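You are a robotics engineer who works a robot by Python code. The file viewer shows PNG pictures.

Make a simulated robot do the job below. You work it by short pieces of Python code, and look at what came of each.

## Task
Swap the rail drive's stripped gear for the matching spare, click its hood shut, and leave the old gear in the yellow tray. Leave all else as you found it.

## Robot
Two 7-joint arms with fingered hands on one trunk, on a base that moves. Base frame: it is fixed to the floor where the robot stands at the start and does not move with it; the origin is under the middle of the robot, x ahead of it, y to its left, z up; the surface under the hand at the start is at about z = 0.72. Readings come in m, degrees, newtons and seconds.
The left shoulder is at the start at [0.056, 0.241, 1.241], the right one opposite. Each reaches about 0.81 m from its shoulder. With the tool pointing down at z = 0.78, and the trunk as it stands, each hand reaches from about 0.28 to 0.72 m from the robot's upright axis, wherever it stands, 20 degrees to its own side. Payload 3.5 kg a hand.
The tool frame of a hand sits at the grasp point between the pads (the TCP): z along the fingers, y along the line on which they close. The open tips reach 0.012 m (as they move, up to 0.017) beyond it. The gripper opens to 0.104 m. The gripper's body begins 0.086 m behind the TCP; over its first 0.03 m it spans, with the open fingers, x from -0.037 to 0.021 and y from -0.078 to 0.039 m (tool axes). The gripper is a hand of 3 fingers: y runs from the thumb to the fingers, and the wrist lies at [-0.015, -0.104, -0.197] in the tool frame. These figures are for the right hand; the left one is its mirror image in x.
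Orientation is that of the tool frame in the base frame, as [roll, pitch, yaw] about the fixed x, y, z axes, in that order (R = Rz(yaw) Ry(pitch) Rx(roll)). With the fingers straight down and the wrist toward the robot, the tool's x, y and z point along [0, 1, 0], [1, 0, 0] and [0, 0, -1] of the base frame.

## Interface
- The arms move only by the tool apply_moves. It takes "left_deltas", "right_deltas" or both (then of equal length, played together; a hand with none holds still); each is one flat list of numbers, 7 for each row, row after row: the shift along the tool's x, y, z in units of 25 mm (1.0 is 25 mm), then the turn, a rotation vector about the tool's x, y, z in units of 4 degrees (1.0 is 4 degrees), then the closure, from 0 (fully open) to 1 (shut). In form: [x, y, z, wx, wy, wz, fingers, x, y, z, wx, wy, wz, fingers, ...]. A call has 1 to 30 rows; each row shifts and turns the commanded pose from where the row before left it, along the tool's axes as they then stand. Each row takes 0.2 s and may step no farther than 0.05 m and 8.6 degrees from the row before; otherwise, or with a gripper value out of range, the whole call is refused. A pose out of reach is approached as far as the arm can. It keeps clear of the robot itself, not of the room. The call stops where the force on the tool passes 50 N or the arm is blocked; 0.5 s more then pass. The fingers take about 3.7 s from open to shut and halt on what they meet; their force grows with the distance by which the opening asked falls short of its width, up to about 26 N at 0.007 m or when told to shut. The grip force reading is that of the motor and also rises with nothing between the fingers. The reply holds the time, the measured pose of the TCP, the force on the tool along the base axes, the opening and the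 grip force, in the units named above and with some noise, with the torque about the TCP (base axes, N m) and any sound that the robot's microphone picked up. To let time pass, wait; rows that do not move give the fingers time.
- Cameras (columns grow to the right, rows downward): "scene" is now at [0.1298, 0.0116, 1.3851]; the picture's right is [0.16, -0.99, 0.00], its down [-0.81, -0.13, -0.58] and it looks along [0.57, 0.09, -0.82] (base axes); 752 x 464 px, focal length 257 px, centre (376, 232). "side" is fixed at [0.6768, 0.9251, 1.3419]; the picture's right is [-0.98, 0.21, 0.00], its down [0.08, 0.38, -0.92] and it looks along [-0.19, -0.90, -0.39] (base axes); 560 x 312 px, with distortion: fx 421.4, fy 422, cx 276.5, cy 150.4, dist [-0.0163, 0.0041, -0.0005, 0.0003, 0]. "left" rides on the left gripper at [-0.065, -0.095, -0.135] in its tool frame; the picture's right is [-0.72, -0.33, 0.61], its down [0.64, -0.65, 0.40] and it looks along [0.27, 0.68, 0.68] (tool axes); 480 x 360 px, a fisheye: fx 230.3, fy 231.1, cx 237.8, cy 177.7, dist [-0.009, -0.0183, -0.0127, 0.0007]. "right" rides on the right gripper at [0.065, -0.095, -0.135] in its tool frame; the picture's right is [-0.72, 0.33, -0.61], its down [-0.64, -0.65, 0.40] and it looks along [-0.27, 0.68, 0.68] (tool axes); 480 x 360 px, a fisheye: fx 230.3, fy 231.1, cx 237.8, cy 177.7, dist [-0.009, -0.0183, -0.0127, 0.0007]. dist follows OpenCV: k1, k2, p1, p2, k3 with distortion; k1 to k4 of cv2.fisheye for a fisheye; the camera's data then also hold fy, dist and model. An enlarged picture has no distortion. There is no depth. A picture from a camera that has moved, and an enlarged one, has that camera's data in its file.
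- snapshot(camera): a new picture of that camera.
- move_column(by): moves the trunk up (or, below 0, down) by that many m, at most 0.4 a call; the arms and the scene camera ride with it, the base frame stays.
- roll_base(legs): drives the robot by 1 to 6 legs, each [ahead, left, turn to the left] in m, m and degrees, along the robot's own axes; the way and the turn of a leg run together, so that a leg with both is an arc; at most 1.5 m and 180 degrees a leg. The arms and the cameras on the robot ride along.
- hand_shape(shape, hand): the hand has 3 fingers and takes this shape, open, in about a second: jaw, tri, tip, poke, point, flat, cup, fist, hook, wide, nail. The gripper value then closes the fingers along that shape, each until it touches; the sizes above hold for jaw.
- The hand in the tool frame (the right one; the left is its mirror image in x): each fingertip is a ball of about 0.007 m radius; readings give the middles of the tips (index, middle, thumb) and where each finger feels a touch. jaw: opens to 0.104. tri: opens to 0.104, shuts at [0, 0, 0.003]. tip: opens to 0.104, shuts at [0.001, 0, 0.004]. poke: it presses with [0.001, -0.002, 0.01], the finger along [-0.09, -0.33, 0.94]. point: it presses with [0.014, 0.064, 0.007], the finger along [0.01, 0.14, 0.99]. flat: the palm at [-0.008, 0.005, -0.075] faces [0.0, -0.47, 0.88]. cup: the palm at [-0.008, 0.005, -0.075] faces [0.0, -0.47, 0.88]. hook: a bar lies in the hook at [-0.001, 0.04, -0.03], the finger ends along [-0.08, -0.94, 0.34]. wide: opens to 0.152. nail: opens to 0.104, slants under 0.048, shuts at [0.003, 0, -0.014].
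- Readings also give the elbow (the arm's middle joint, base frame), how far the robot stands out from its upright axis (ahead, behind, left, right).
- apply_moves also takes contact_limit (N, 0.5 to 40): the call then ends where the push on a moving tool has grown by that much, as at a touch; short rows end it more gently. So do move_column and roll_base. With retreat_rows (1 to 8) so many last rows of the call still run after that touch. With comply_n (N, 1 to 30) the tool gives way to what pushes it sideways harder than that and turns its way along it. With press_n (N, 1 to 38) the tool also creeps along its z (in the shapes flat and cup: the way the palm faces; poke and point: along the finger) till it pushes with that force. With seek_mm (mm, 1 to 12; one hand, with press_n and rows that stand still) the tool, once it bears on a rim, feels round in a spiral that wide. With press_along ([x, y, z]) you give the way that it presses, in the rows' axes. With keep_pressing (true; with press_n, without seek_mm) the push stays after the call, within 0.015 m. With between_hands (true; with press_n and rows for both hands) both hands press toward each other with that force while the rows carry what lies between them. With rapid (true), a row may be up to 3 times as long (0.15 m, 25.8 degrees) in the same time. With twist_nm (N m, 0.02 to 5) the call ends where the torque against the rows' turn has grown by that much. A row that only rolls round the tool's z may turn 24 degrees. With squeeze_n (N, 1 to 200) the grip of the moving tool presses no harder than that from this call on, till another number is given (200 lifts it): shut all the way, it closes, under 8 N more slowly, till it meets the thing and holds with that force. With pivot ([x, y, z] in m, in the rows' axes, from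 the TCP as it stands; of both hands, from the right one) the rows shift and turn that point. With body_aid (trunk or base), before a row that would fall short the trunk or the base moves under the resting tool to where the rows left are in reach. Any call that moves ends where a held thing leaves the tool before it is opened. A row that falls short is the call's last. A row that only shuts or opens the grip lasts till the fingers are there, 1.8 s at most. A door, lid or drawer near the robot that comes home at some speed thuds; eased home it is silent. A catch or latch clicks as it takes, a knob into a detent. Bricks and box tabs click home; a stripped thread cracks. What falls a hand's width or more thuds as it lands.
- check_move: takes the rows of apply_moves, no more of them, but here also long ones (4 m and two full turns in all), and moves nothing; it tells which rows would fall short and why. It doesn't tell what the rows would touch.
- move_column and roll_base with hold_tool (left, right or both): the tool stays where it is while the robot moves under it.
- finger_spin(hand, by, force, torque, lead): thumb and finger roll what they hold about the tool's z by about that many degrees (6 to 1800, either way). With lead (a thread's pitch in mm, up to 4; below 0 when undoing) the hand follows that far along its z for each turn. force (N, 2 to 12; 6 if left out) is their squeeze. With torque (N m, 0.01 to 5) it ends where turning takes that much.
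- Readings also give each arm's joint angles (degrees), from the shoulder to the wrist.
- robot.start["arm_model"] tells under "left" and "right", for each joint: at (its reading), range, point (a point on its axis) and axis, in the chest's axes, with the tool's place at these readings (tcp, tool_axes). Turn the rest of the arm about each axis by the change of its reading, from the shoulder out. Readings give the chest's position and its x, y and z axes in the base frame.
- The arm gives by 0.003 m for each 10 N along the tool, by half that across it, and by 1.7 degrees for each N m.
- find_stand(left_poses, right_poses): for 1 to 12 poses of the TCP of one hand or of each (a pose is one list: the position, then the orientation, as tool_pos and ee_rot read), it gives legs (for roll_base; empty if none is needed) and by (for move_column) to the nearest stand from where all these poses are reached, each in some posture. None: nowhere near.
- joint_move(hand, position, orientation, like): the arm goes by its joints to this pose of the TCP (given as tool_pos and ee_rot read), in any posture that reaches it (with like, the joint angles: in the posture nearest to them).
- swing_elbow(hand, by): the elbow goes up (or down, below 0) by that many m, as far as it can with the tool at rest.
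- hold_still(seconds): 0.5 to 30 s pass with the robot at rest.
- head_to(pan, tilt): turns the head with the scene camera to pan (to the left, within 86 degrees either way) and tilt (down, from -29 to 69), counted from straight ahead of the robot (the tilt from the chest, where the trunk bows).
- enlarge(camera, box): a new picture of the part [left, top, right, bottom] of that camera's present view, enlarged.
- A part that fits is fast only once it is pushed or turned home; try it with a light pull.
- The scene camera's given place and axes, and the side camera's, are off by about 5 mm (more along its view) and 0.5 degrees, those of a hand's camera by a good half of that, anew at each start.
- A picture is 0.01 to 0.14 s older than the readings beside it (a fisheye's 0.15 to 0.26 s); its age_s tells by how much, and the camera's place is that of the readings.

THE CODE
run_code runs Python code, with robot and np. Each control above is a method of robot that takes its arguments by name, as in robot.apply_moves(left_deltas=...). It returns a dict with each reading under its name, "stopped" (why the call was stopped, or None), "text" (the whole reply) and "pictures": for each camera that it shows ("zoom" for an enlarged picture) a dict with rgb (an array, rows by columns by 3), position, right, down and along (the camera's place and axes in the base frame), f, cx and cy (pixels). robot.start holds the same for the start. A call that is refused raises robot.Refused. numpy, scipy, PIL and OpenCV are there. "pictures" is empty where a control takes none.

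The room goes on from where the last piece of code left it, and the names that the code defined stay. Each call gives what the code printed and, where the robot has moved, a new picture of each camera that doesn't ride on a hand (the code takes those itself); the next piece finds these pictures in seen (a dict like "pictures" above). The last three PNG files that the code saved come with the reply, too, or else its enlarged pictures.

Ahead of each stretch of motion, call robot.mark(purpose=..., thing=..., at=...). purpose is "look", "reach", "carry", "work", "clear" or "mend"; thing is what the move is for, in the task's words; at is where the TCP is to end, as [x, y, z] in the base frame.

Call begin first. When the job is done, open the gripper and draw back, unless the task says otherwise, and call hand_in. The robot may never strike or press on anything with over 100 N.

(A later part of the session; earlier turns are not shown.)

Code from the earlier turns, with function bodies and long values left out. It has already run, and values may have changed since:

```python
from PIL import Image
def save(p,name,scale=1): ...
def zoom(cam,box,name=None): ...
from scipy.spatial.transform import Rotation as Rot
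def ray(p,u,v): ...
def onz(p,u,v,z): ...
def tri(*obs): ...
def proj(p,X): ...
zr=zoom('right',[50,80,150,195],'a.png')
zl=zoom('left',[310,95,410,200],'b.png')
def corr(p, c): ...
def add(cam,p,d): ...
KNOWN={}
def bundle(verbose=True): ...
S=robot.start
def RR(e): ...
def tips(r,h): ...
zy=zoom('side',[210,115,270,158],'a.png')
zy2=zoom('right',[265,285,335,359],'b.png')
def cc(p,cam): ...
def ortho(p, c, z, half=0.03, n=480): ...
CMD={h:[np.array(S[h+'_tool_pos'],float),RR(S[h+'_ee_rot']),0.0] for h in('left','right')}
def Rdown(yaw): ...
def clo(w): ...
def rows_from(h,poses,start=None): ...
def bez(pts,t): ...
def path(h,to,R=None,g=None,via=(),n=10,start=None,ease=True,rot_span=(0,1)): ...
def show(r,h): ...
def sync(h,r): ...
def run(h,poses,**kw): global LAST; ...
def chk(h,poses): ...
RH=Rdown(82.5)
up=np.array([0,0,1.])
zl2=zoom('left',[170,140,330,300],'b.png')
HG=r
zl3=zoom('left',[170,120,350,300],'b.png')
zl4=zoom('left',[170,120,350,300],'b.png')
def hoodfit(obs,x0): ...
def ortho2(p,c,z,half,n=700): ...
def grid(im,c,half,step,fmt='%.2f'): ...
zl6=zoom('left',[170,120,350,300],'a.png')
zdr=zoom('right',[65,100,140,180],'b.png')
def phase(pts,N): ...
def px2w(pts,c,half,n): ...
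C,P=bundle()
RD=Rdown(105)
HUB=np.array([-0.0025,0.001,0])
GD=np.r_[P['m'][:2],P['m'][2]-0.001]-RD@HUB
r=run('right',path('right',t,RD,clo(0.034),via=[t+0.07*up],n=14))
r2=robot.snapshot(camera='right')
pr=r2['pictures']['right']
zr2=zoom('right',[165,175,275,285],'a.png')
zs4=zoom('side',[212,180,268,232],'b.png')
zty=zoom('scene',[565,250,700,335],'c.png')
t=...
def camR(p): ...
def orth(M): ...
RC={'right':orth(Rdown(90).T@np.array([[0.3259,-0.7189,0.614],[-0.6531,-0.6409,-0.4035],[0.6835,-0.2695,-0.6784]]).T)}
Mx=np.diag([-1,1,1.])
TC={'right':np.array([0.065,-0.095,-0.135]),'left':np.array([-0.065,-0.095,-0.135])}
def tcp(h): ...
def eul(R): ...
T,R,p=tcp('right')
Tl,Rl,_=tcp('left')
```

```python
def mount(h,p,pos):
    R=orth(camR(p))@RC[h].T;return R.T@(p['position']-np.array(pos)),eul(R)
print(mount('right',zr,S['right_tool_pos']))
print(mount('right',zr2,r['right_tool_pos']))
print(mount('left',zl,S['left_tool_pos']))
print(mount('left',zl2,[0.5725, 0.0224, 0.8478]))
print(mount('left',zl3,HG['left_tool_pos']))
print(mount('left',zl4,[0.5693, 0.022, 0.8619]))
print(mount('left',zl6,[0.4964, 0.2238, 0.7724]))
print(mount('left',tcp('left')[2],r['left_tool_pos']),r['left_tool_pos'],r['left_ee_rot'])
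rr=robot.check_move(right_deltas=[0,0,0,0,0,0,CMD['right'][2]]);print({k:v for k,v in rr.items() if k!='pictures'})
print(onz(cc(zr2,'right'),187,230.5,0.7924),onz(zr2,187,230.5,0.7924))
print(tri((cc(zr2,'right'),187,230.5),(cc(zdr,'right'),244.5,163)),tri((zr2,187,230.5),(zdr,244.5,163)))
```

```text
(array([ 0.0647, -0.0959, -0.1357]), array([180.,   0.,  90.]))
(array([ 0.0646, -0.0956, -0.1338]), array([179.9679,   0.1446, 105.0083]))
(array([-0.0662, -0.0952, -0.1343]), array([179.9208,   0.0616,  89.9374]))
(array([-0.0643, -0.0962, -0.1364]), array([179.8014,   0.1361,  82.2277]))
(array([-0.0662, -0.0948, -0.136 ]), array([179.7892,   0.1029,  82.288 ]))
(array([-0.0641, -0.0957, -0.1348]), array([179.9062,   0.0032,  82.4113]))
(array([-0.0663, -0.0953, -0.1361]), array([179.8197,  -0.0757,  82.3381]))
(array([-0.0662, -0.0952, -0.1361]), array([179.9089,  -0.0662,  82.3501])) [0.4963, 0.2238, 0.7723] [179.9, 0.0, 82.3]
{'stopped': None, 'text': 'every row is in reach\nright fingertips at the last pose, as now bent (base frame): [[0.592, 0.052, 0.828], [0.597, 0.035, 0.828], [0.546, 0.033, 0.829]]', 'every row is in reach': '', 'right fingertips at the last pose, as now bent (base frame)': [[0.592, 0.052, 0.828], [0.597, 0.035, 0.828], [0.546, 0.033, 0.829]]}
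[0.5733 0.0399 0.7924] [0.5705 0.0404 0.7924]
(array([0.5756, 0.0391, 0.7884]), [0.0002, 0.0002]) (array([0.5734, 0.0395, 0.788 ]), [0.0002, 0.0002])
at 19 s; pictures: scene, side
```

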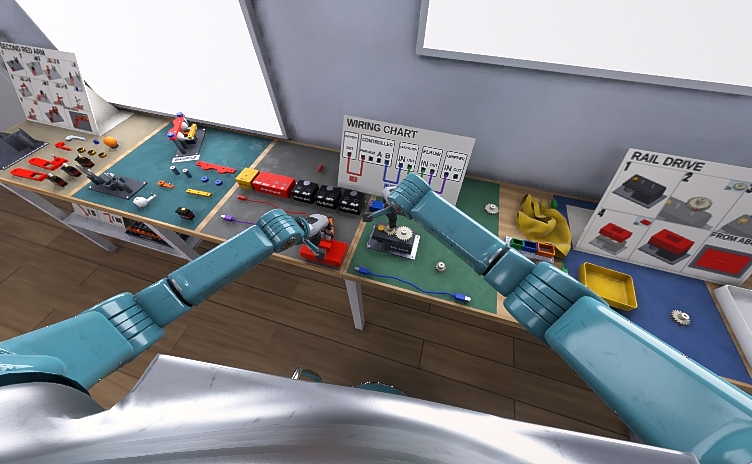

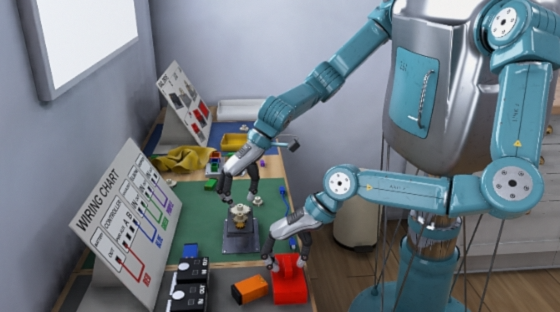

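```python
T,R,_=tcp('right')
KNOWN.update(ri2=T+R@np.array([0.006,0.024,0.004]),rm2=T+R@np.array([-0.0112,0.0238,0.004]),rt2=T+R@np.array([0,-0.0253,0.003]))
add('right',zr2,dict(m=(187,230.5),ri2=(290.5,90),rm2=(347,135)))
add('side',zs4,dict(ri2=(234,149),rt2=(340,111)))
C,P=bundle()
print('m',proj(cc(zr2,'right'),P['m']),proj(cc(zs4,'side'),P['m']))
for k in('ri2','rm2','rt2'): print(proj(cc(zr2,'right'),KNOWN[k]),proj(cc(zs4,'side'),KNOWN[k]))
print(R.T@(P['m']-T))
im=ortho2(cc(zr2,'right'),P['m'],P['m'][2]-0.012,0.06,960);Image.fromarray(im).save('a.png')
```

```text
cost 88.18782998225208
scene [ 2.1441  0.6617 -6.8155] [ 0.284  -0.0877 -0.3147]
side [ 3.0652 -1.3571 -2.092 ] [-0.1272  0.1155  0.0838]
right [ 2.4507 -0.3317 -0.965 ] [ 0.1035 -0.0564 -0.0757]
left [-0.4919  0.6701  0.7192] [ 0.0163 -0.1673  0.1173]
FL [0.6114 0.0811 0.7977]
FR [ 0.5951 -0.041   0.7979]
NL [0.5462 0.0892 0.7974]
NR [ 0.5302 -0.0329  0.7977]
bFL [0.6256 0.0932 0.7238]
bFR [ 0.6053 -0.0556  0.724 ]
bNL [0.537  0.1048 0.7228]
bNR [ 0.5167 -0.044   0.7237]
bg [ 0.5672 -0.0033  0.792 ]
g1 [ 0.5023 -0.1205  0.7406]
g2 [ 0.4533 -0.7274  0.7437]
g3 [ 0.7536 -0.2896  0.7415]
m [0.5728 0.0385 0.7919]
m [187.8848 232.7765] [280.0431 204.5985]
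[290.5872  89.0806] [234.0881 149.166 ]
[347.193  138.1675] [218.6808 129.5612]
[221.4314 304.8617] [341.0769 111.9425]
[-0.0017  0.0023  0.0402]
at 19 s; pictures: a.png
```

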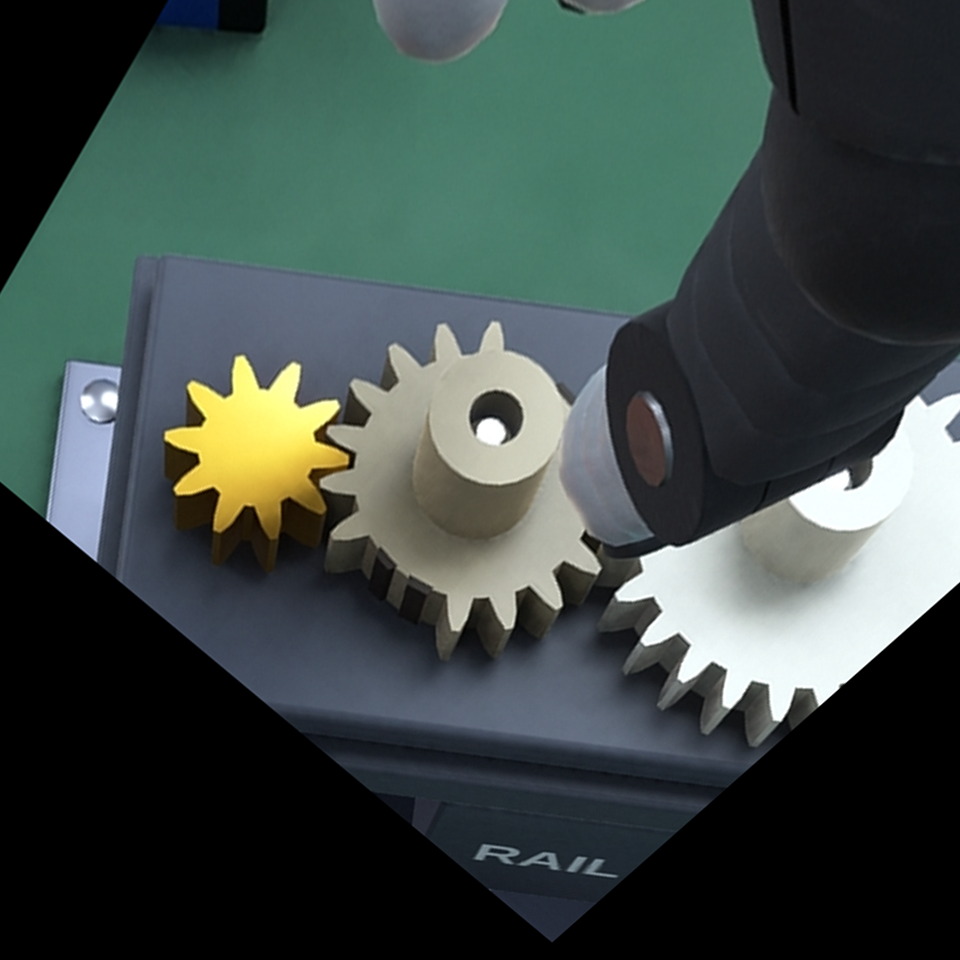

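```python
robot.mark(purpose='reach',thing="stripped gear",at=GD.tolist())
r=robot.move_column(by=-0.17,hold_tool='both');print(r['text']);LAST=r
T,R,_=tcp('right');print(T,eul(R))
zr3=zoom('right',[165,175,275,285],'a.png')
print('m',proj(cc(zr3,'right'),P['m']))
```

```text
t: 22.3
left_tool_pos: [0.4966, 0.2239, 0.7748]
left_ee_rot: [179.9, -0.1, 82.3]
left_wrist_force: [0.1, 0.1, 0.5]
left_torque: [-0.01, 0.0, -0.05]
left_width: 0.0374
left_grasp_force: 0.0
left_shape: jaw
left_fingertips: [[-0.0067, 0.0255, 0.0037], [0.0106, 0.0258, 0.0043], [-0.0001, -0.0271, 0.0027]]
left_joint angles: [36.7, 45.4, -30.2, 129.7, 30.8, -86.3, 40.3]
left_elbow: [0.2163, 0.4462, 0.872]
right_tool_pos: [0.5689, 0.0403, 0.8338]
right_ee_rot: [-179.9, 0.1, 105.1]
right_wrist_force: [-0.2, -0.4, 0.1]
right_torque: [0.01, -0.07, -0.03]
right_width: 0.033
right_grasp_force: 0.2
right_shape: jaw
right_fingertips: [[0.0057, 0.0241, 0.004], [-0.0115, 0.0237, 0.0041], [0.0002, -0.0256, 0.003]]
right_joint angles: [68.0, 1.2, -52.8, 95.0, 19.8, -96.7, 43.8]
right_elbow: [0.3658, -0.2232, 0.9021]
trunk travel left (down, up): [-0.168, 0.586]
robot x, y, heading: [-0.0006, -0.0023, -0.2]
stands out: [0.633, 0.24, 0.52, 0.306]
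chest position: [0.0922, 0.0003, 1.0741]
chest axes: [[0.9666, 0.0, -0.2564], [0.0, 1.0, 0.0], [0.2564, 0.0, 0.9666]]
head pan, tilt: [8.9, 54.6]
[0.5689 0.0395 0.8343] [179.8763   0.1172 105.1211]
m [185.6443 231.332 ]
at 22 s; pictures: scene, side, a.png
```

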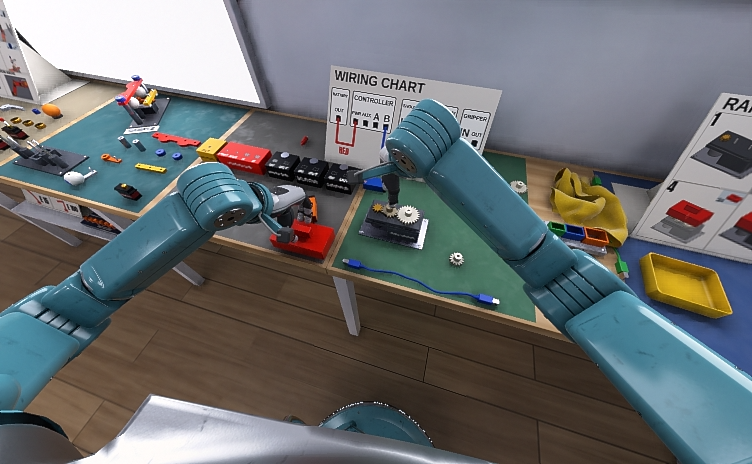

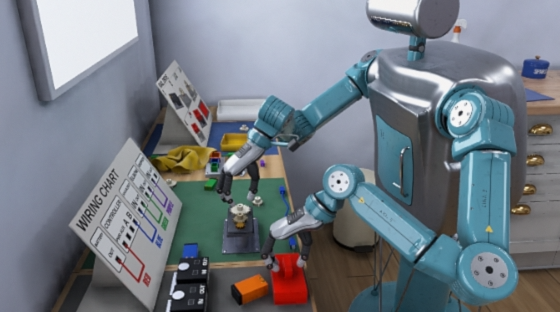

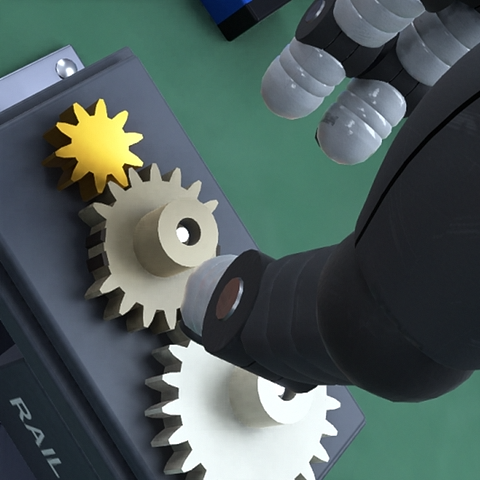

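```python
GD=np.array([0.5713,0.0408,0.7915])
CMD['right'][0]=np.array([0.570,0.0397,0.833])
r=run('right',path('right',GD+0.004*up,RD,clo(0.027),n=6))
T,R,_=tcp('right');print(T,eul(R))
BOX=[195,165,285,255]
zr4=zoom('right',BOX,'a.png')
zs5=zoom('side',[220,192,260,228],'b.png')
print('m',proj(cc(zr4,'right'),P['m']),R.T@(P['m']-T))
```

```text
t 23.9 stopped: None
   right_tool_pos: [0.5705, 0.0402, 0.7953]
   right_ee_rot: [-179.8, 0.1, 105.1]
   right_wrist_force: [0.4, -0.5, -0.4]
   right_torque: [-0.02, -0.01, -0.01]
   right_width: 0.0262
   right_grasp_force: 0.1
   right_shape: jaw
   right_fingertips: [[0.0063, 0.0206, 0.0038], [-0.0119, 0.0207, 0.0041], [-0.0003, -0.0219, 0.0035]]
   right_joint angles: [64.4, 2.1, -54.7, 93.0, 17.4, -91.7, 44.0]
   right_elbow: [0.3515, -0.227, 0.8844]
   right joints allow a turn about the tool's z of: [60.0, -110.0]
   robot x, y, heading: [-0.0006, -0.0023, -0.2]
   chest position: [0.0926, 0.0003, 1.074]
   cmd [0.5713 0.0408 0.7955] [-180.    0.  105.]
[0.5701 0.0415 0.7949] [-179.8201   -0.0062  105.0945]
m [187.4287 307.1728] [-0.0036  0.0018  0.003 ]
at 24 s; pictures: scene, side, a.png, b.png
```

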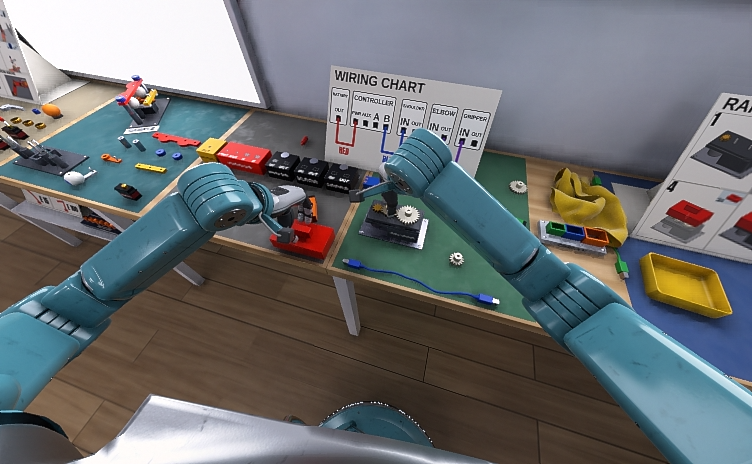

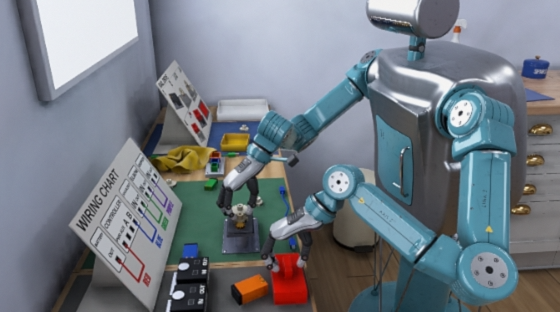

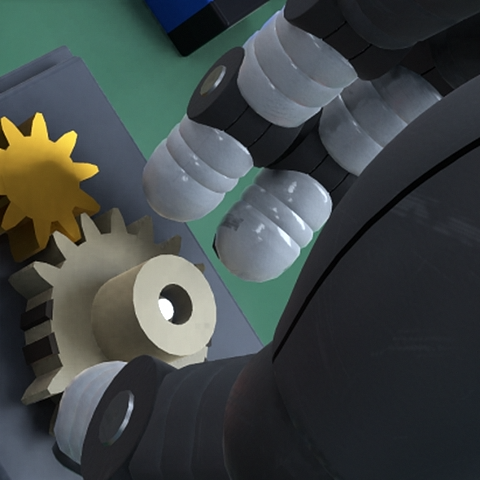

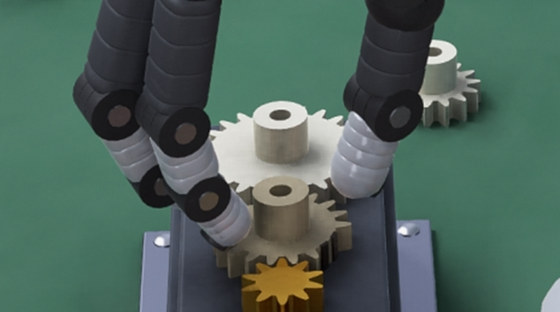

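```python
def tc(p,h='right'):
    q=dict(p);q['position']=TC[h];q['right'],q['down'],q['along']=RC[h].T
    return corr(q,C[h])
q=tc(zr4)
for z in(0.002,0.003,0.004,0.005):print(z,onz(q,175,304,z))
print('tips',onz(q,183,181,0.004),onz(q,256,242,0.004),onz(q,102,420,0.003))
q3=tc(zr3);print(onz(q3,188,231.5,0.0425),onz(tc(zr2),187,230.5,0.041))
for t in tips(r,'right'): print(proj(cc(zs5,'side'),t))
print(proj(cc(zs5,'side'),P['m']),zs5['f'])
im=ortho2(q,[0,0],0.0035,0.03,720);im2=ortho2(q,[0,0],0.0155,0.03,720)
Image.fromarray(np.hstack([grid(im,[0,0],0.03,0.01,'%.3f'),grid(im2,[0,0],0.03,0.01,'%.3f')])).save('a.png')
```

```text
0.002 [-0.001   0.0002  0.002 ]
0.003 [-0.0014  0.0009  0.003 ]
0.004 [-0.0019  0.0016  0.004 ]
0.005 [-0.0024  0.0022  0.005 ]
tips [0.0059 0.0212 0.004 ] [-0.0108  0.0213  0.004 ] [ 0.0014 -0.0216  0.003 ]
[-0.0025  0.0038  0.0425] [-0.0016  0.003   0.041 ]
[230.1267 224.2758]
[205.6573 194.4207]
[359.2813 174.8673]
[280.1425 191.9531] 3641.1
at 24 s; pictures: a.png
```

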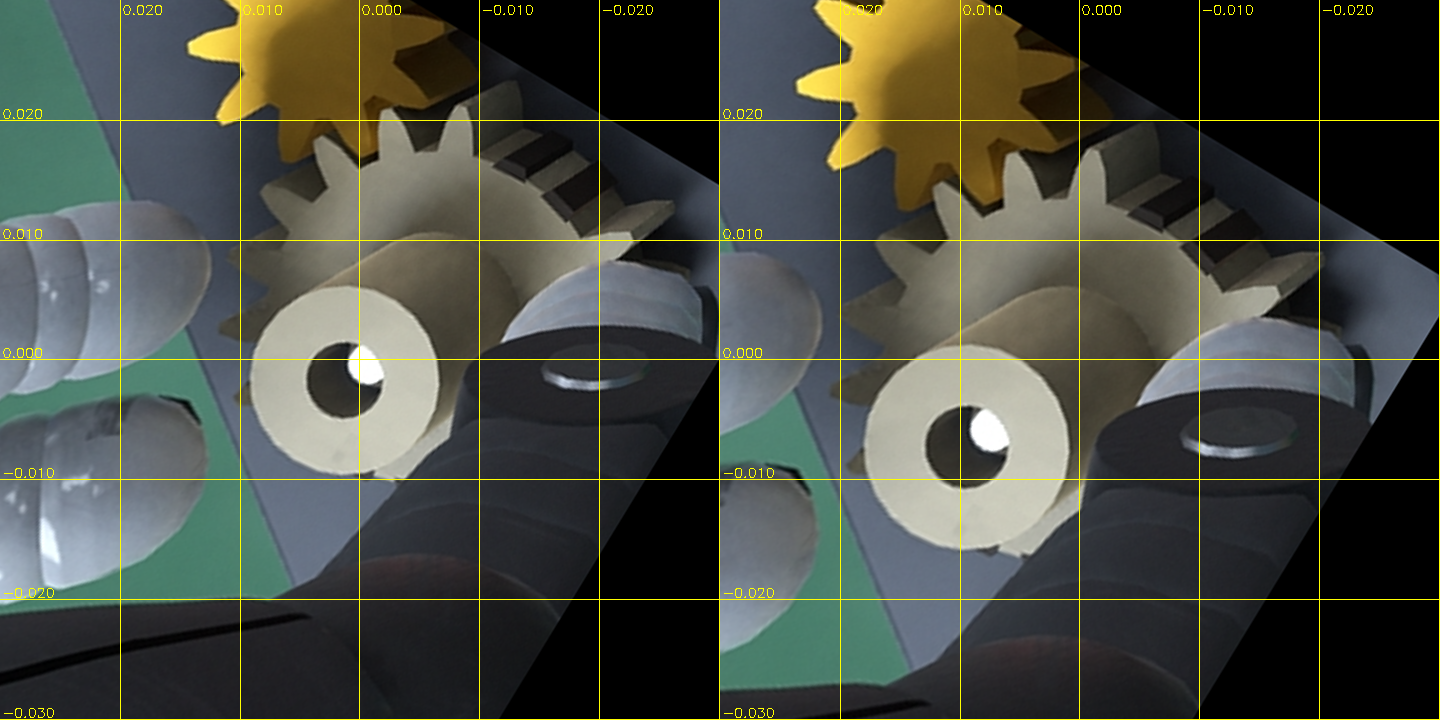

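```python
GD=np.array([0.5712,0.0411,0.7917])
r=run('right',path('right',GD,RD,clo(0.022),n=2,ease=False)+[(GD,RD,1.0)]*3,squeeze_n=12)
GR=r
T,R,_=tcp('right');print(T,eul(R))
BOX=[190,160,290,260]
zr5=zoom('right',BOX,'a.png')
zs6=zoom('side',[220,192,260,228],'b.png')
zc6=zoom('scene',[360,190,425,240],'c.png')
```

```text
t 25.9 stopped: None
   right_tool_pos: [0.5699, 0.0422, 0.7916]
   right_ee_rot: [-179.8, 0.1, 105.1]
   right_wrist_force: [-0.8, 0.3, -0.1]
   right_mean force: [-0.61, 0.66, -0.46]
   right_torque: [-0.01, 0.02, 0.01]
   right_width: 0.0102
   right_grasp_force: 8.6
   right_shape: jaw
   right_fingertips: [[0.006, 0.0098, 0.0027], [-0.0109, 0.0109, 0.0041], [0.0012, -0.0111, 0.0026]]
   right_touch: [[0.002, 0.0072, 0.0034], [-0.0081, 0.0075, 0.0031], [-0.0007, -0.0069, 0.0031]]
   right_joint angles: [64.0, 2.1, -55.0, 92.8, 17.1, -91.2, 44.1]
   right_elbow: [0.3482, -0.2296, 0.8828]
   right joints allow a turn about the tool's z of: [60.0, -110.0]
   robot x, y, heading: [-0.0006, -0.0023, -0.2]
   chest position: [0.0925, 0.0004, 1.074]
   cmd [0.5712 0.0411 0.7917] [-180.    0.  105.]
[0.5706 0.0409 0.7909] [-179.8799    0.1193  105.0576]
at 26 s; pictures: scene, side, a.png, b.png, c.png
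```

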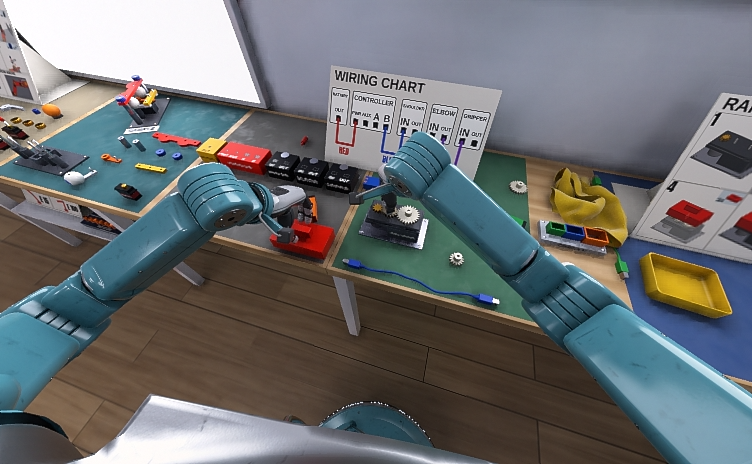

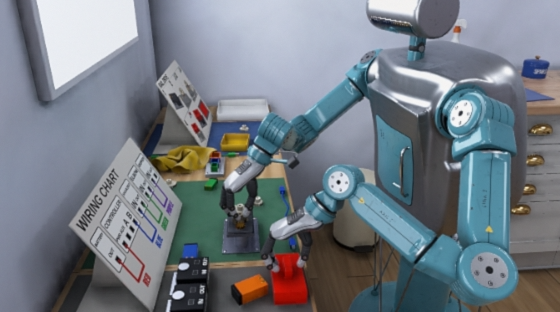

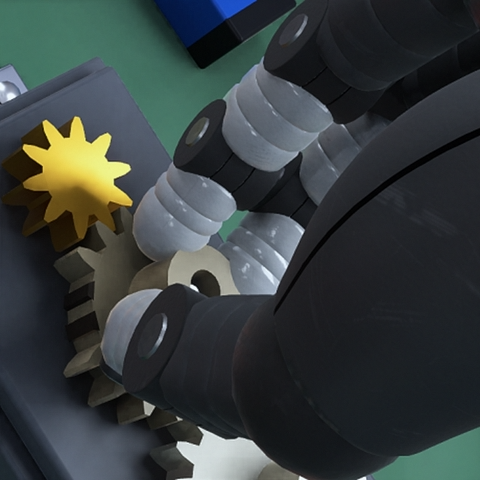

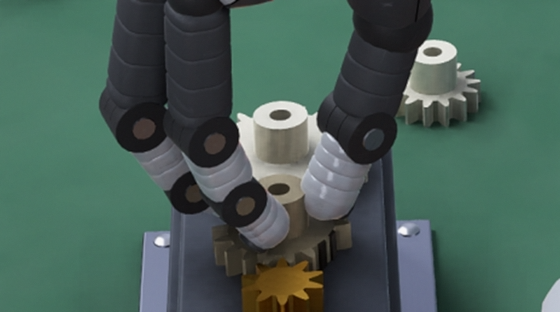

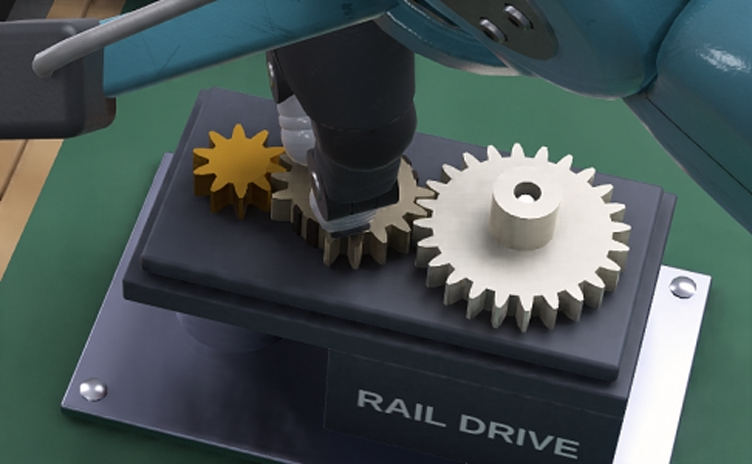

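```python
TRAY=np.array([0.511,-0.562,0.745])
robot.mark(purpose='carry',thing="stripped gear",at=TRAY.tolist())
r=run('right',[(GD+dz*up,RD,1.0) for dz in(0.002,0.005,0.009,0.013,0.018,0.023,0.028)],contact_limit=8)
UPR=r
T,R,_=tcp('right');print(T,eul(R))
zr7=zoom('right',[170,160,280,270],'a.png')
zs7=zoom('side',[220,185,260,228],'b.png')
zc7=zoom('scene',[360,190,425,240],'c.png')
```

```text
t 27.7 stopped: None
   right_tool_pos: [0.5702, 0.041, 0.8206]
   right_ee_rot: [-179.9, 0.1, 105.1]
   right_wrist_force: [0.2, 0.1, -1.3]
   right_torque: [-0.03, -0.02, 0.02]
   right_width: 0.0092
   right_grasp_force: 8.4
   right_shape: jaw
   right_fingertips: [[0.006, 0.0098, 0.0027], [-0.0109, 0.0109, 0.0041], [-0.0004, -0.0122, 0.0033]]
   right_touch: [[0.0019, 0.0067, 0.0023], [-0.0085, 0.0068, 0.004], [-0.0017, -0.0077, 0.0031]]
   right_joint angles: [66.6, 1.1, -53.2, 93.8, 18.6, -94.9, 43.5]
   right_elbow: [0.3614, -0.222, 0.8921]
   right joints allow a turn about the tool's z of: [40.0, -110.0]
   robot x, y, heading: [-0.0006, -0.0023, -0.2]
   chest position: [0.0925, 0.0003, 1.074]
   cmd [0.5712 0.0411 0.8197] [-180.    0.  105.]
[0.5703 0.0425 0.8206] [-179.901     0.1187  105.2022]
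at 28 s; pictures: scene, side, a.png, b.png, c.png
```

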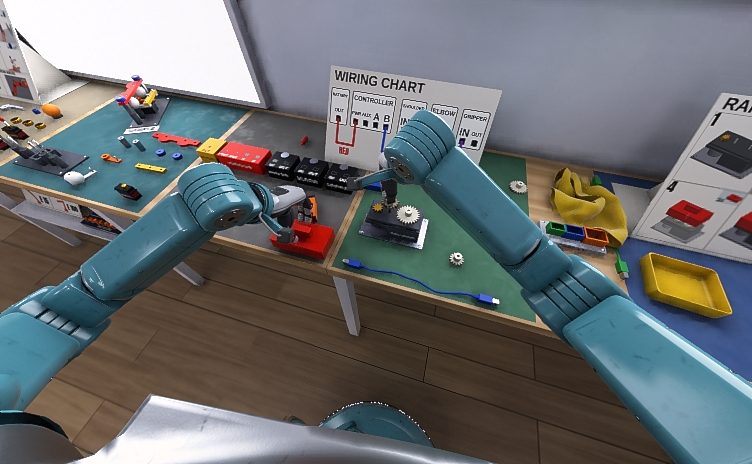

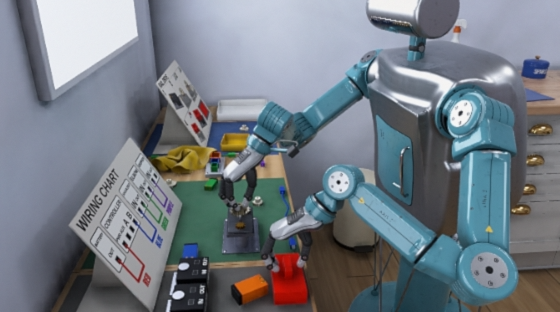

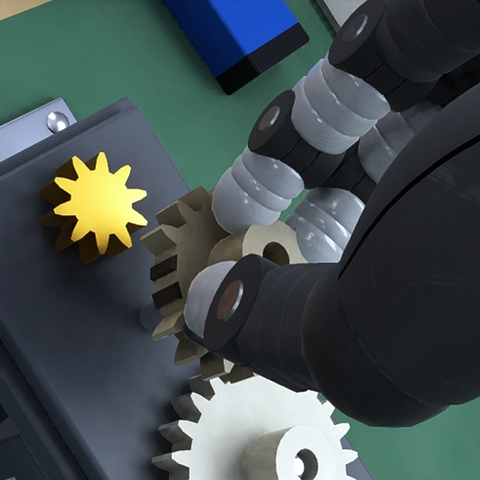

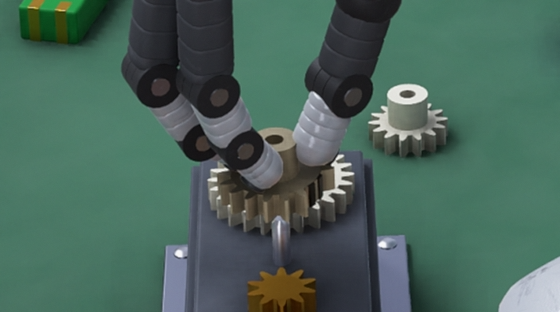

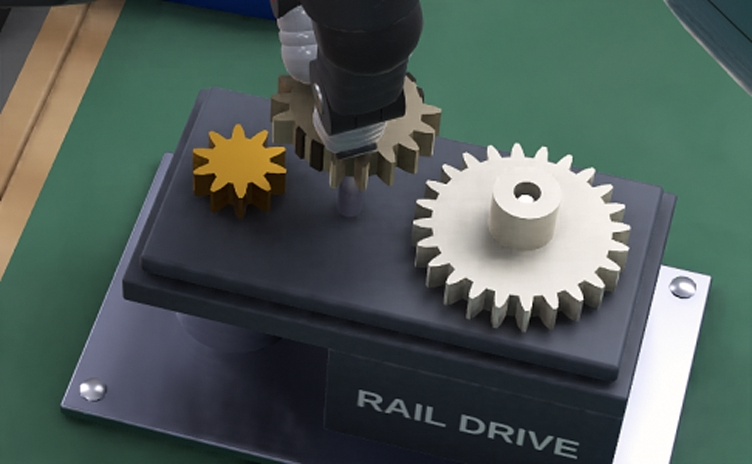

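```python
for n,a,b,c in [('t1',(141,214),(170,38),(119,69)),('t3',(347,135),(240,313),(400,312)),('t4',(168,134),(267,156),(366,142))]:
    print(n,*tri((cc(zy,'side'),*a),(cc(zy2,'right'),*b),(cc(zty,'scene'),*c)))
RT=Rdown(57);RS=Rdown(47.35)
TRAY=np.array([0.511,-0.563,0.745])
t=TRAY+0.010*up
psT=path('right',t,RT,1.0,via=[[0.572,0.035,0.865],[0.61,-0.27,0.83],[0.511,-0.563,0.86],[0.511,-0.563,0.83]],n=24,rot_span=(0.03,0.9))
print(np.array([p[0] for p in psT]))
GS=np.r_[P['g2'][:2],0.7405]-RS@HUB
chk('right',psT+[(TRAY+0.05*up,RT,0.7),(GS+0.04*up,RS,0.7),(GS,RS,0.7)]);
```

```text
t1 [ 0.5692 -0.5206  0.751 ] [0.0004, 0.0007, 0.0007]
t3 [ 0.4519 -0.6055  0.7539] [0.0017, 0.0011, 0.0007]
t4 [ 0.544  -0.629   0.7516] [0.0009, 0.0013, 0.0007]
[[ 0.5718  0.0362  0.827 ]
 [ 0.5728  0.0242  0.8325]
 [ 0.574   0.0073  0.8364]
 [ 0.575  -0.0138  0.8392]
 [ 0.5757 -0.0387  0.8413]
 [ 0.576  -0.067   0.8428]
 [ 0.5757 -0.0983  0.8438]
 [ 0.5747 -0.1323  0.8444]
 [ 0.573  -0.1684  0.8447]
 [ 0.5705 -0.206   0.8448]
 [ 0.5672 -0.2447  0.8446]
 [ 0.5631 -0.2839  0.8441]
 [ 0.5584 -0.323   0.8433]
 [ 0.553  -0.3614  0.8421]
 [ 0.5471 -0.3987  0.8404]
 [ 0.5409 -0.4341  0.8379]
 [ 0.5344 -0.4673  0.8345]
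 [ 0.5279 -0.4976  0.8295]
 [ 0.5216 -0.5242  0.8221]
 [ 0.516  -0.5456  0.8105]
 [ 0.5125 -0.5582  0.7941]
 [ 0.5112 -0.5623  0.7773]
 [ 0.511  -0.563   0.764 ]
 [ 0.511  -0.563   0.755 ]]
every row is in reach
right fingertips at the last pose, as now bent (base frame): [[0.466, -0.727, 0.738], [0.455, -0.74, 0.737], [0.445, -0.716, 0.738]]
at 28 s; pictures: scene, side
```

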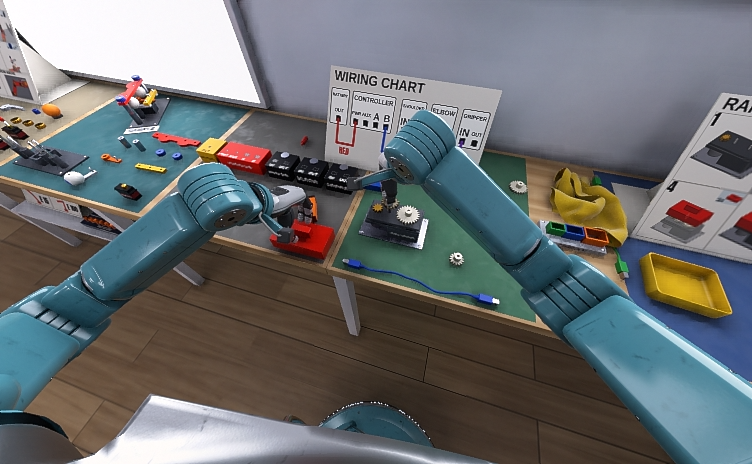

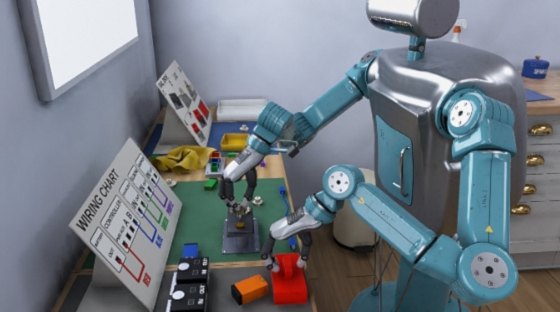

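```python
r=run('right',psT)
if not r['stopped']:
    r=run('right',path('right',np.r_[TRAY[:2],0.738],n=8,ease=False),contact_limit=2.0)
T,R,pr=tcp('right');print(T,eul(R));save(pr,'a.png',2)
z=zoom('side',[210,110,270,158],'b.png')
zc8=zoom('scene',[360,190,425,240],'c.png')
```

```text
t 32.9 stopped: None
   right_tool_pos: [0.5121, -0.5619, 0.7551]
   right_ee_rot: [179.9, 0.2, 57.0]
   right_wrist_force: [-0.6, 0.5, -0.3]
   right_torque: [-0.03, 0.0, 0.01]
   right_width: 0.0091
   right_grasp_force: 8.4
   right_shape: jaw
   right_fingertips: [[0.0058, 0.0089, 0.0029], [-0.0109, 0.0109, 0.0041], [-0.0004, -0.0122, 0.0033]]
   right_touch: [[0.0009, 0.0074, 0.0032], [-0.0078, 0.0066, 0.0036], [-0.0021, -0.0075, 0.0026]]
   right_joint angles: [26.3, 83.4, -27.2, 97.2, 49.1, -51.5, 58.5]
   right_elbow: [0.1465, -0.5395, 1.0267]
   right joints allow a turn about the tool's z of: [130.0, -100.0]
   robot x, y, heading: [-0.0006, -0.0023, -0.2]
   chest position: [0.0936, -0.0005, 1.0739]
   cmd [ 0.511 -0.563  0.755] [180.   0.  57.]
t 34.9 stopped: stopped in row 7 (right hand): the force on the tool changed by as much as was asked; the commanded pose now lies on the row's line, as far along as the tool got
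   right_tool_pos: [0.5105, -0.5633, 0.7445]
   right_ee_rot: [179.8, 0.2, 57.0]
   right_wrist_force: [-0.8, -0.3, 0.8]
   right_torque: [-0.02, -0.03, 0.01]
   right_width: 0.0085
   right_grasp_force: 9.7
   right_shape: jaw
   right_fingertips: [[0.0058, 0.0089, 0.0029], [-0.0114, 0.0123, 0.004], [0.0003, -0.0103, 0.0029]]
   right_touch: [[0.0017, 0.0067, 0.0026], [-0.0086, 0.0082, 0.0036], [-0.0025, -0.0068, 0.0032]]
   right_joint angles: [25.8, 82.2, -27.6, 96.3, 47.7, -50.6, 58.8]
   right_elbow: [0.1452, -0.5368, 1.0202]
   right joints allow a turn about the tool's z of: [130.0, -20.0]
   robot x, y, heading: [-0.0006, -0.0023, -0.2]
   chest position: [0.0935, -0.0004, 1.0739]
   stopped in row 7 (right hand): the force on the tool changed by as much as was asked; the commanded pose now lies on the row's line, as far along as the tool got
   cmd [ 0.5105 -0.5633  0.7445] [179.8   0.2  57. ]
[ 0.5104 -0.5631  0.744 ] [179.8704   0.1794  57.1015]
at 35 s; pictures: scene, side, a.png, b.png, c.png
```

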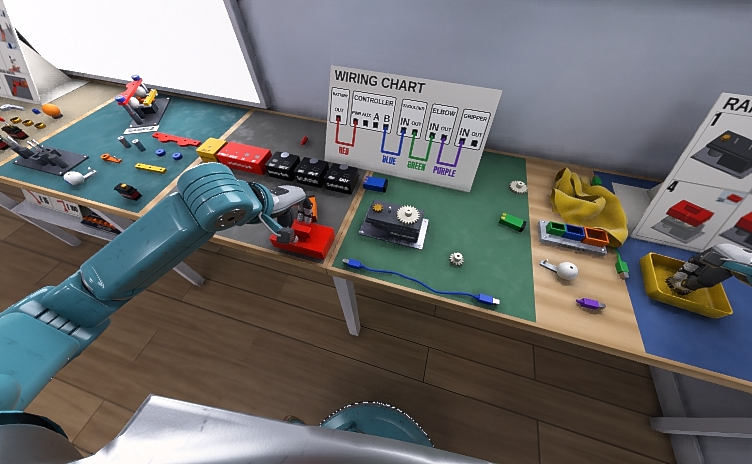

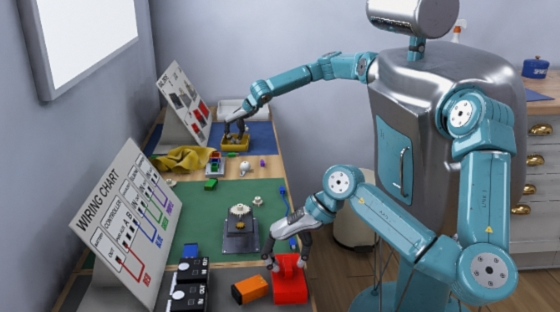

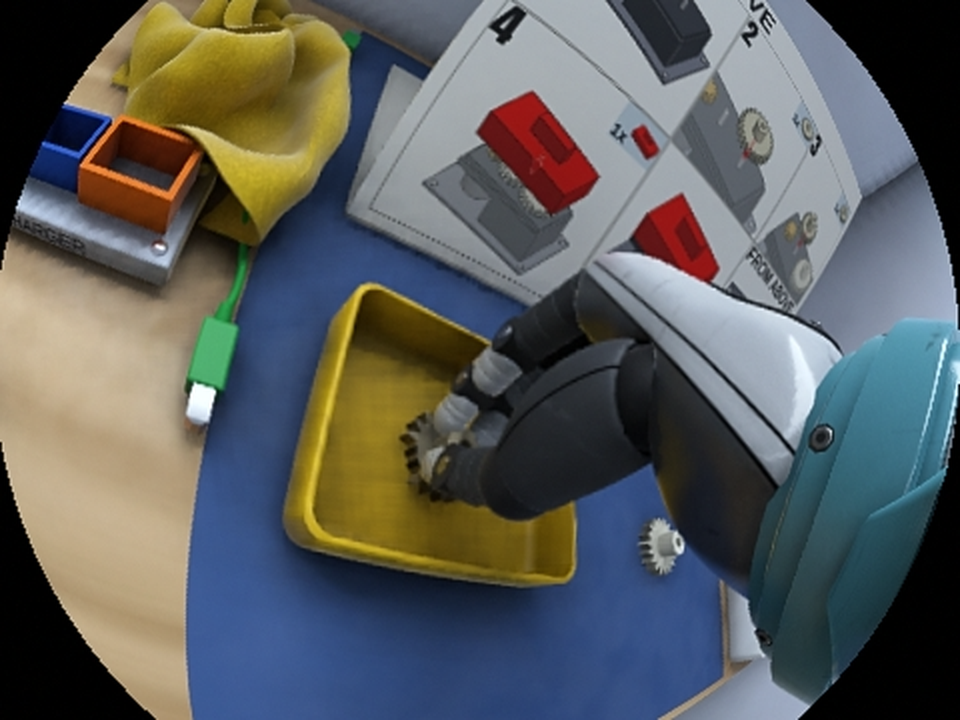

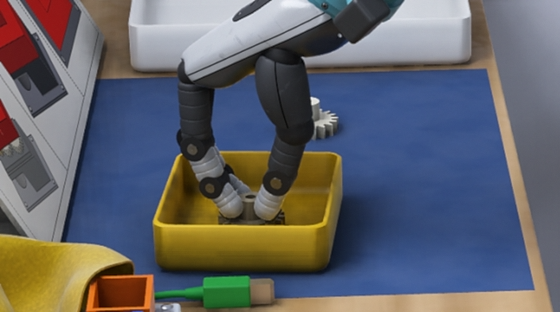

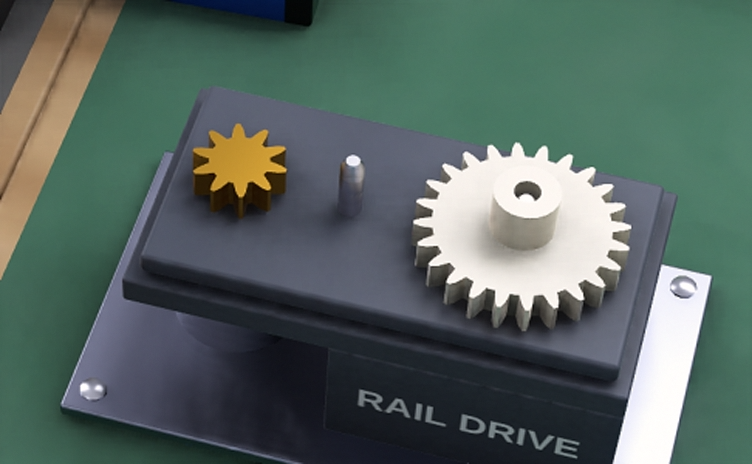

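```python
zsp0=zoom('right',[310,253,350,293],'c.png')
zs8=zoom('side',[220,192,260,228])
CMD['right'][0]=np.array([0.511,-0.563,0.7443]);CMD['right'][1]=RT
robot.mark(purpose='clear',thing="stripped gear",at=CMD['right'][0].tolist())
r=run('right',[(CMD['right'][0],RT,clo(0.030))])
GS=np.r_[P['g2'][:2],0.7405]-RS@HUB
robot.mark(purpose='reach',thing="matching spare gear",at=GS.tolist())
t=GS+0.028*up
ps=path('right',t,RS,clo(0.030),via=[[0.511,-0.563,0.81],[0.50,-0.60,0.805],t+0.04*up],n=12,rot_span=(0.1,0.95))
print(np.array([p[0] for p in ps]))
r=run('right',ps)
T,R,pr=tcp('right');print(T,eul(R))
zr9=zoom('right',[175,175,275,275],'a.png')
zs9=zoom('side',[225,105,265,140],'b.png')
print(proj(cc(zr9,'right'),P['g2']))
```

```text
t 36.2 stopped: None
   right_tool_pos: [0.5105, -0.5633, 0.7444]
   right_ee_rot: [179.8, 0.2, 57.0]
   right_wrist_force: [-1.3, -0.1, -0.2]
   right_mean force: [-0.14, -0.14, 0.34]
   right_torque: [0.0, 0.01, -0.01]
   right_width: 0.0296
   right_grasp_force: 0.1
   right_shape: jaw
   right_fingertips: [[0.0063, 0.0209, 0.0039], [-0.0109, 0.0222, 0.003], [0.0007, -0.023, 0.0035]]
   right_joint angles: [25.8, 82.2, -27.6, 96.3, 47.6, -50.6, 58.8]
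   right_elbow: [0.1452, -0.5368, 1.0202]
   right joints allow a turn about the tool's z of: [130.0, -20.0]
   robot x, y, heading: [-0.0006, -0.0023, -0.2]
   chest position: [0.0935, -0.0004, 1.0739]
   cmd [ 0.511  -0.563   0.7443] [180.   0.  57.]
[[ 0.5109 -0.5632  0.7516]
 [ 0.5104 -0.5648  0.7642]
 [ 0.5083 -0.5715  0.7801]
 [ 0.503  -0.5875  0.793 ]
 [ 0.4954 -0.6096  0.7993]
 [ 0.4869 -0.6337  0.8012]
 [ 0.4784 -0.6579  0.8003]
 [ 0.4703 -0.6806  0.7971]
 [ 0.4633 -0.7001  0.7919]
 [ 0.4579 -0.715   0.7846]
 [ 0.4549 -0.7232  0.7755]
 [ 0.4543 -0.7249  0.7685]]
t 39.0 stopped: None
   right_tool_pos: [0.4547, -0.7256, 0.7692]
   right_ee_rot: [-179.8, -0.1, 47.5]
   right_wrist_force: [-0.3, -0.3, -0.3]
   right_torque: [0.01, -0.02, -0.02]
   right_width: 0.0301
   right_grasp_force: 0.0
   right_shape: jaw
   right_fingertips: [[0.0063, 0.0209, 0.0039], [-0.0109, 0.0222, 0.003], [0.0007, -0.023, 0.0035]]
   right_joint angles: [23.2, 91.8, -32.2, 70.5, 79.0, -35.0, 34.3]
   right_elbow: [0.1371, -0.5423, 1.063]
   right joints allow a turn about the tool's z of: [90.0, 0.0]
   robot x, y, heading: [-0.0006, -0.0023, -0.2]
   chest position: [0.0935, -0.0004, 1.074]
   cmd [ 0.4543 -0.7249  0.7685] [180.     0.    47.35]
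[ 0.4547 -0.7259  0.7679] [-179.7727   -0.2051   47.49  ]
[193.3854 253.7577]
at 39 s; pictures: scene, side, c.png, a.png, b.png
```

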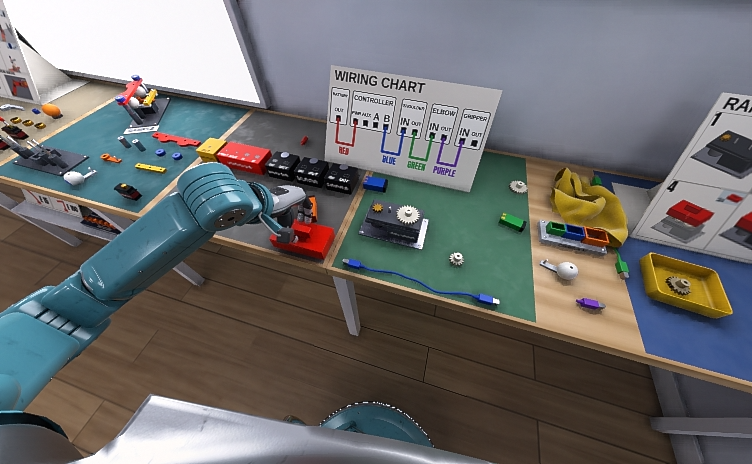

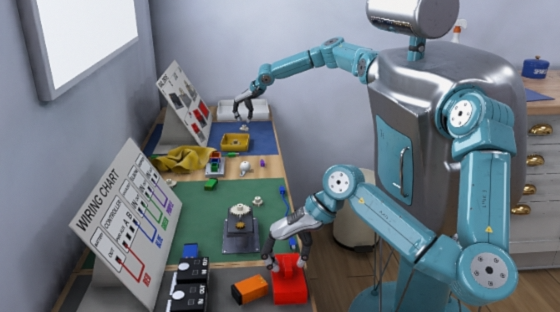

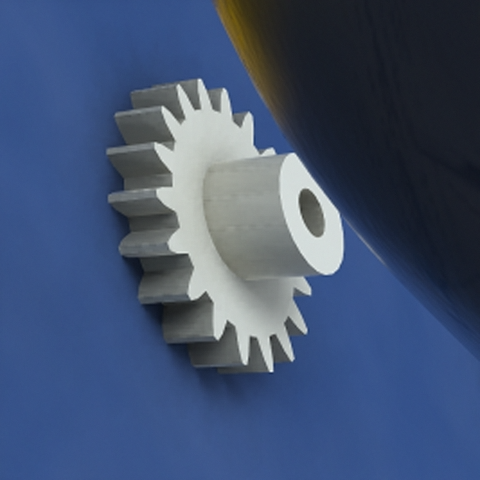

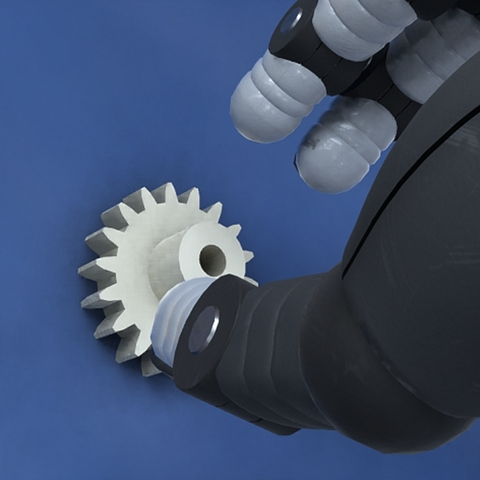

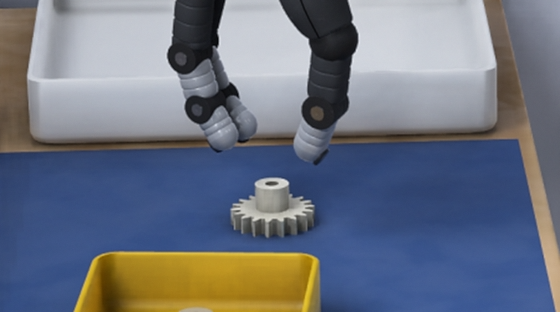

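```python
q=tc(zr9)
tp=[(252,257),(240,225),(220,203),(196,189),(170,183),(145,188),(122,204),(105,230),(97,262),(100,296),(114,328),(137,354)]
for z in(0.026,0.028,0.030):
    print(z,onz(q,212.5,261,z),phase([onz(q,u,v,z+0.012)[:2] for u,v in tp],18))
oldp=[(216,199),(200,180),(178,167),(154,162),(130,167),(108,181),(94,202),(100,292),(120,312),(143,326),(168,330)]
for z in(0.039,0.041):
    print('old',z,onz(tc(zr2),187,230.5,z),phase([onz(tc(zr2),u,v,z+0.012)[:2] for u,v in oldp],18))
print(tri((cc(zr9,'right'),212.5,261),(cc(zs9,'side'),271.5,183.5)),tri((cc(zr9,'right'),212.5,261),(cc(zsp0,'right'),312,213)))
for t in tips(r,'right'): print(proj(cc(zs9,'side'),t))
```

```text
0.026 [-0.0071  0.0024  0.026 ] (array([-0.0074,  0.0028,  0.0189]), np.float64(12.86024711155325), np.float64(0.9821939429351931))
0.028 [-0.008   0.0036  0.028 ] (array([-0.0082,  0.0039,  0.0191]), np.float64(12.86024711168707), np.float64(0.9821939429309747))
0.03 [-0.0089  0.0048  0.03  ] (array([-0.009 ,  0.005 ,  0.0193]), np.float64(12.860247111810724), np.float64(0.9821939429263175))
old 0.039 [-0.0009  0.0019  0.039 ] (array([-0.0013,  0.0022,  0.0195]), np.float64(12.916630439784402), np.float64(0.927419300406163))
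old 0.041 [-0.0016  0.003   0.041 ] (array([-0.002 ,  0.0032,  0.0197]), np.float64(12.916630439779915), np.float64(0.927419300411374))
(array([ 0.4522, -0.7335,  0.741 ]), [0.0004, 0.0004]) (array([ 0.453 , -0.7349,  0.7391]), [0.0009, 0.0009])
[223.2899 137.4043]
[241.8761 124.8563]
[307.9162 148.4676]
at 39 s; pictures: none, as the robot has not moved
```

```python
print(onz(tc(zr5),205,289,0.0),onz(tc(zr7),277,259,0.0))
t=CMD['right'][0]+RS@np.array([-0.0064,0.0033,0]);t[2]=0.7445
robot.mark(purpose='reach',thing="matching spare gear",at=[t[0],t[1],0.7405])
r=run('right',path('right',t,RS,clo(0.026),via=[t+0.012*up],n=5))
T,R,pr=tcp('right');print(T,eul(R))
zr10=zoom('right',[195,165,285,255],'a.png')
zs10=zoom('side',[225,105,265,140],'b.png')
```

```text
[-0.0035  0.0027  0.    ] [-0.0037  0.0025  0.    ]
t 40.3 stopped: None
   right_tool_pos: [0.4526, -0.7306, 0.7431]
   right_ee_rot: [-179.8, -0.1, 47.5]
   right_wrist_force: [-0.2, -0.1, 0.3]
   right_torque: [-0.01, -0.02, 0.01]
   right_width: 0.0241
   right_grasp_force: 0.0
   right_shape: jaw
   right_fingertips: [[0.0067, 0.0202, 0.0037], [-0.0111, 0.0205, 0.0041], [-0.0007, -0.0209, 0.0026]]
   right_joint angles: [23.5, 87.3, -31.8, 66.4, 77.4, -33.9, 31.6]
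   right_elbow: [0.1394, -0.5411, 1.0463]
   right joints allow a turn about the tool's z of: [80.0, 0.0]
   robot x, y, heading: [-0.0006, -0.0023, -0.2]
   chest position: [0.0935, -0.0004, 1.0739]
   cmd [ 0.4524 -0.7318  0.7445] [180.     0.    47.35]
[ 0.4528 -0.7315  0.743 ] [-179.8256   -0.2032   47.4998]
at 40 s; pictures: scene, side, a.png, b.png
```

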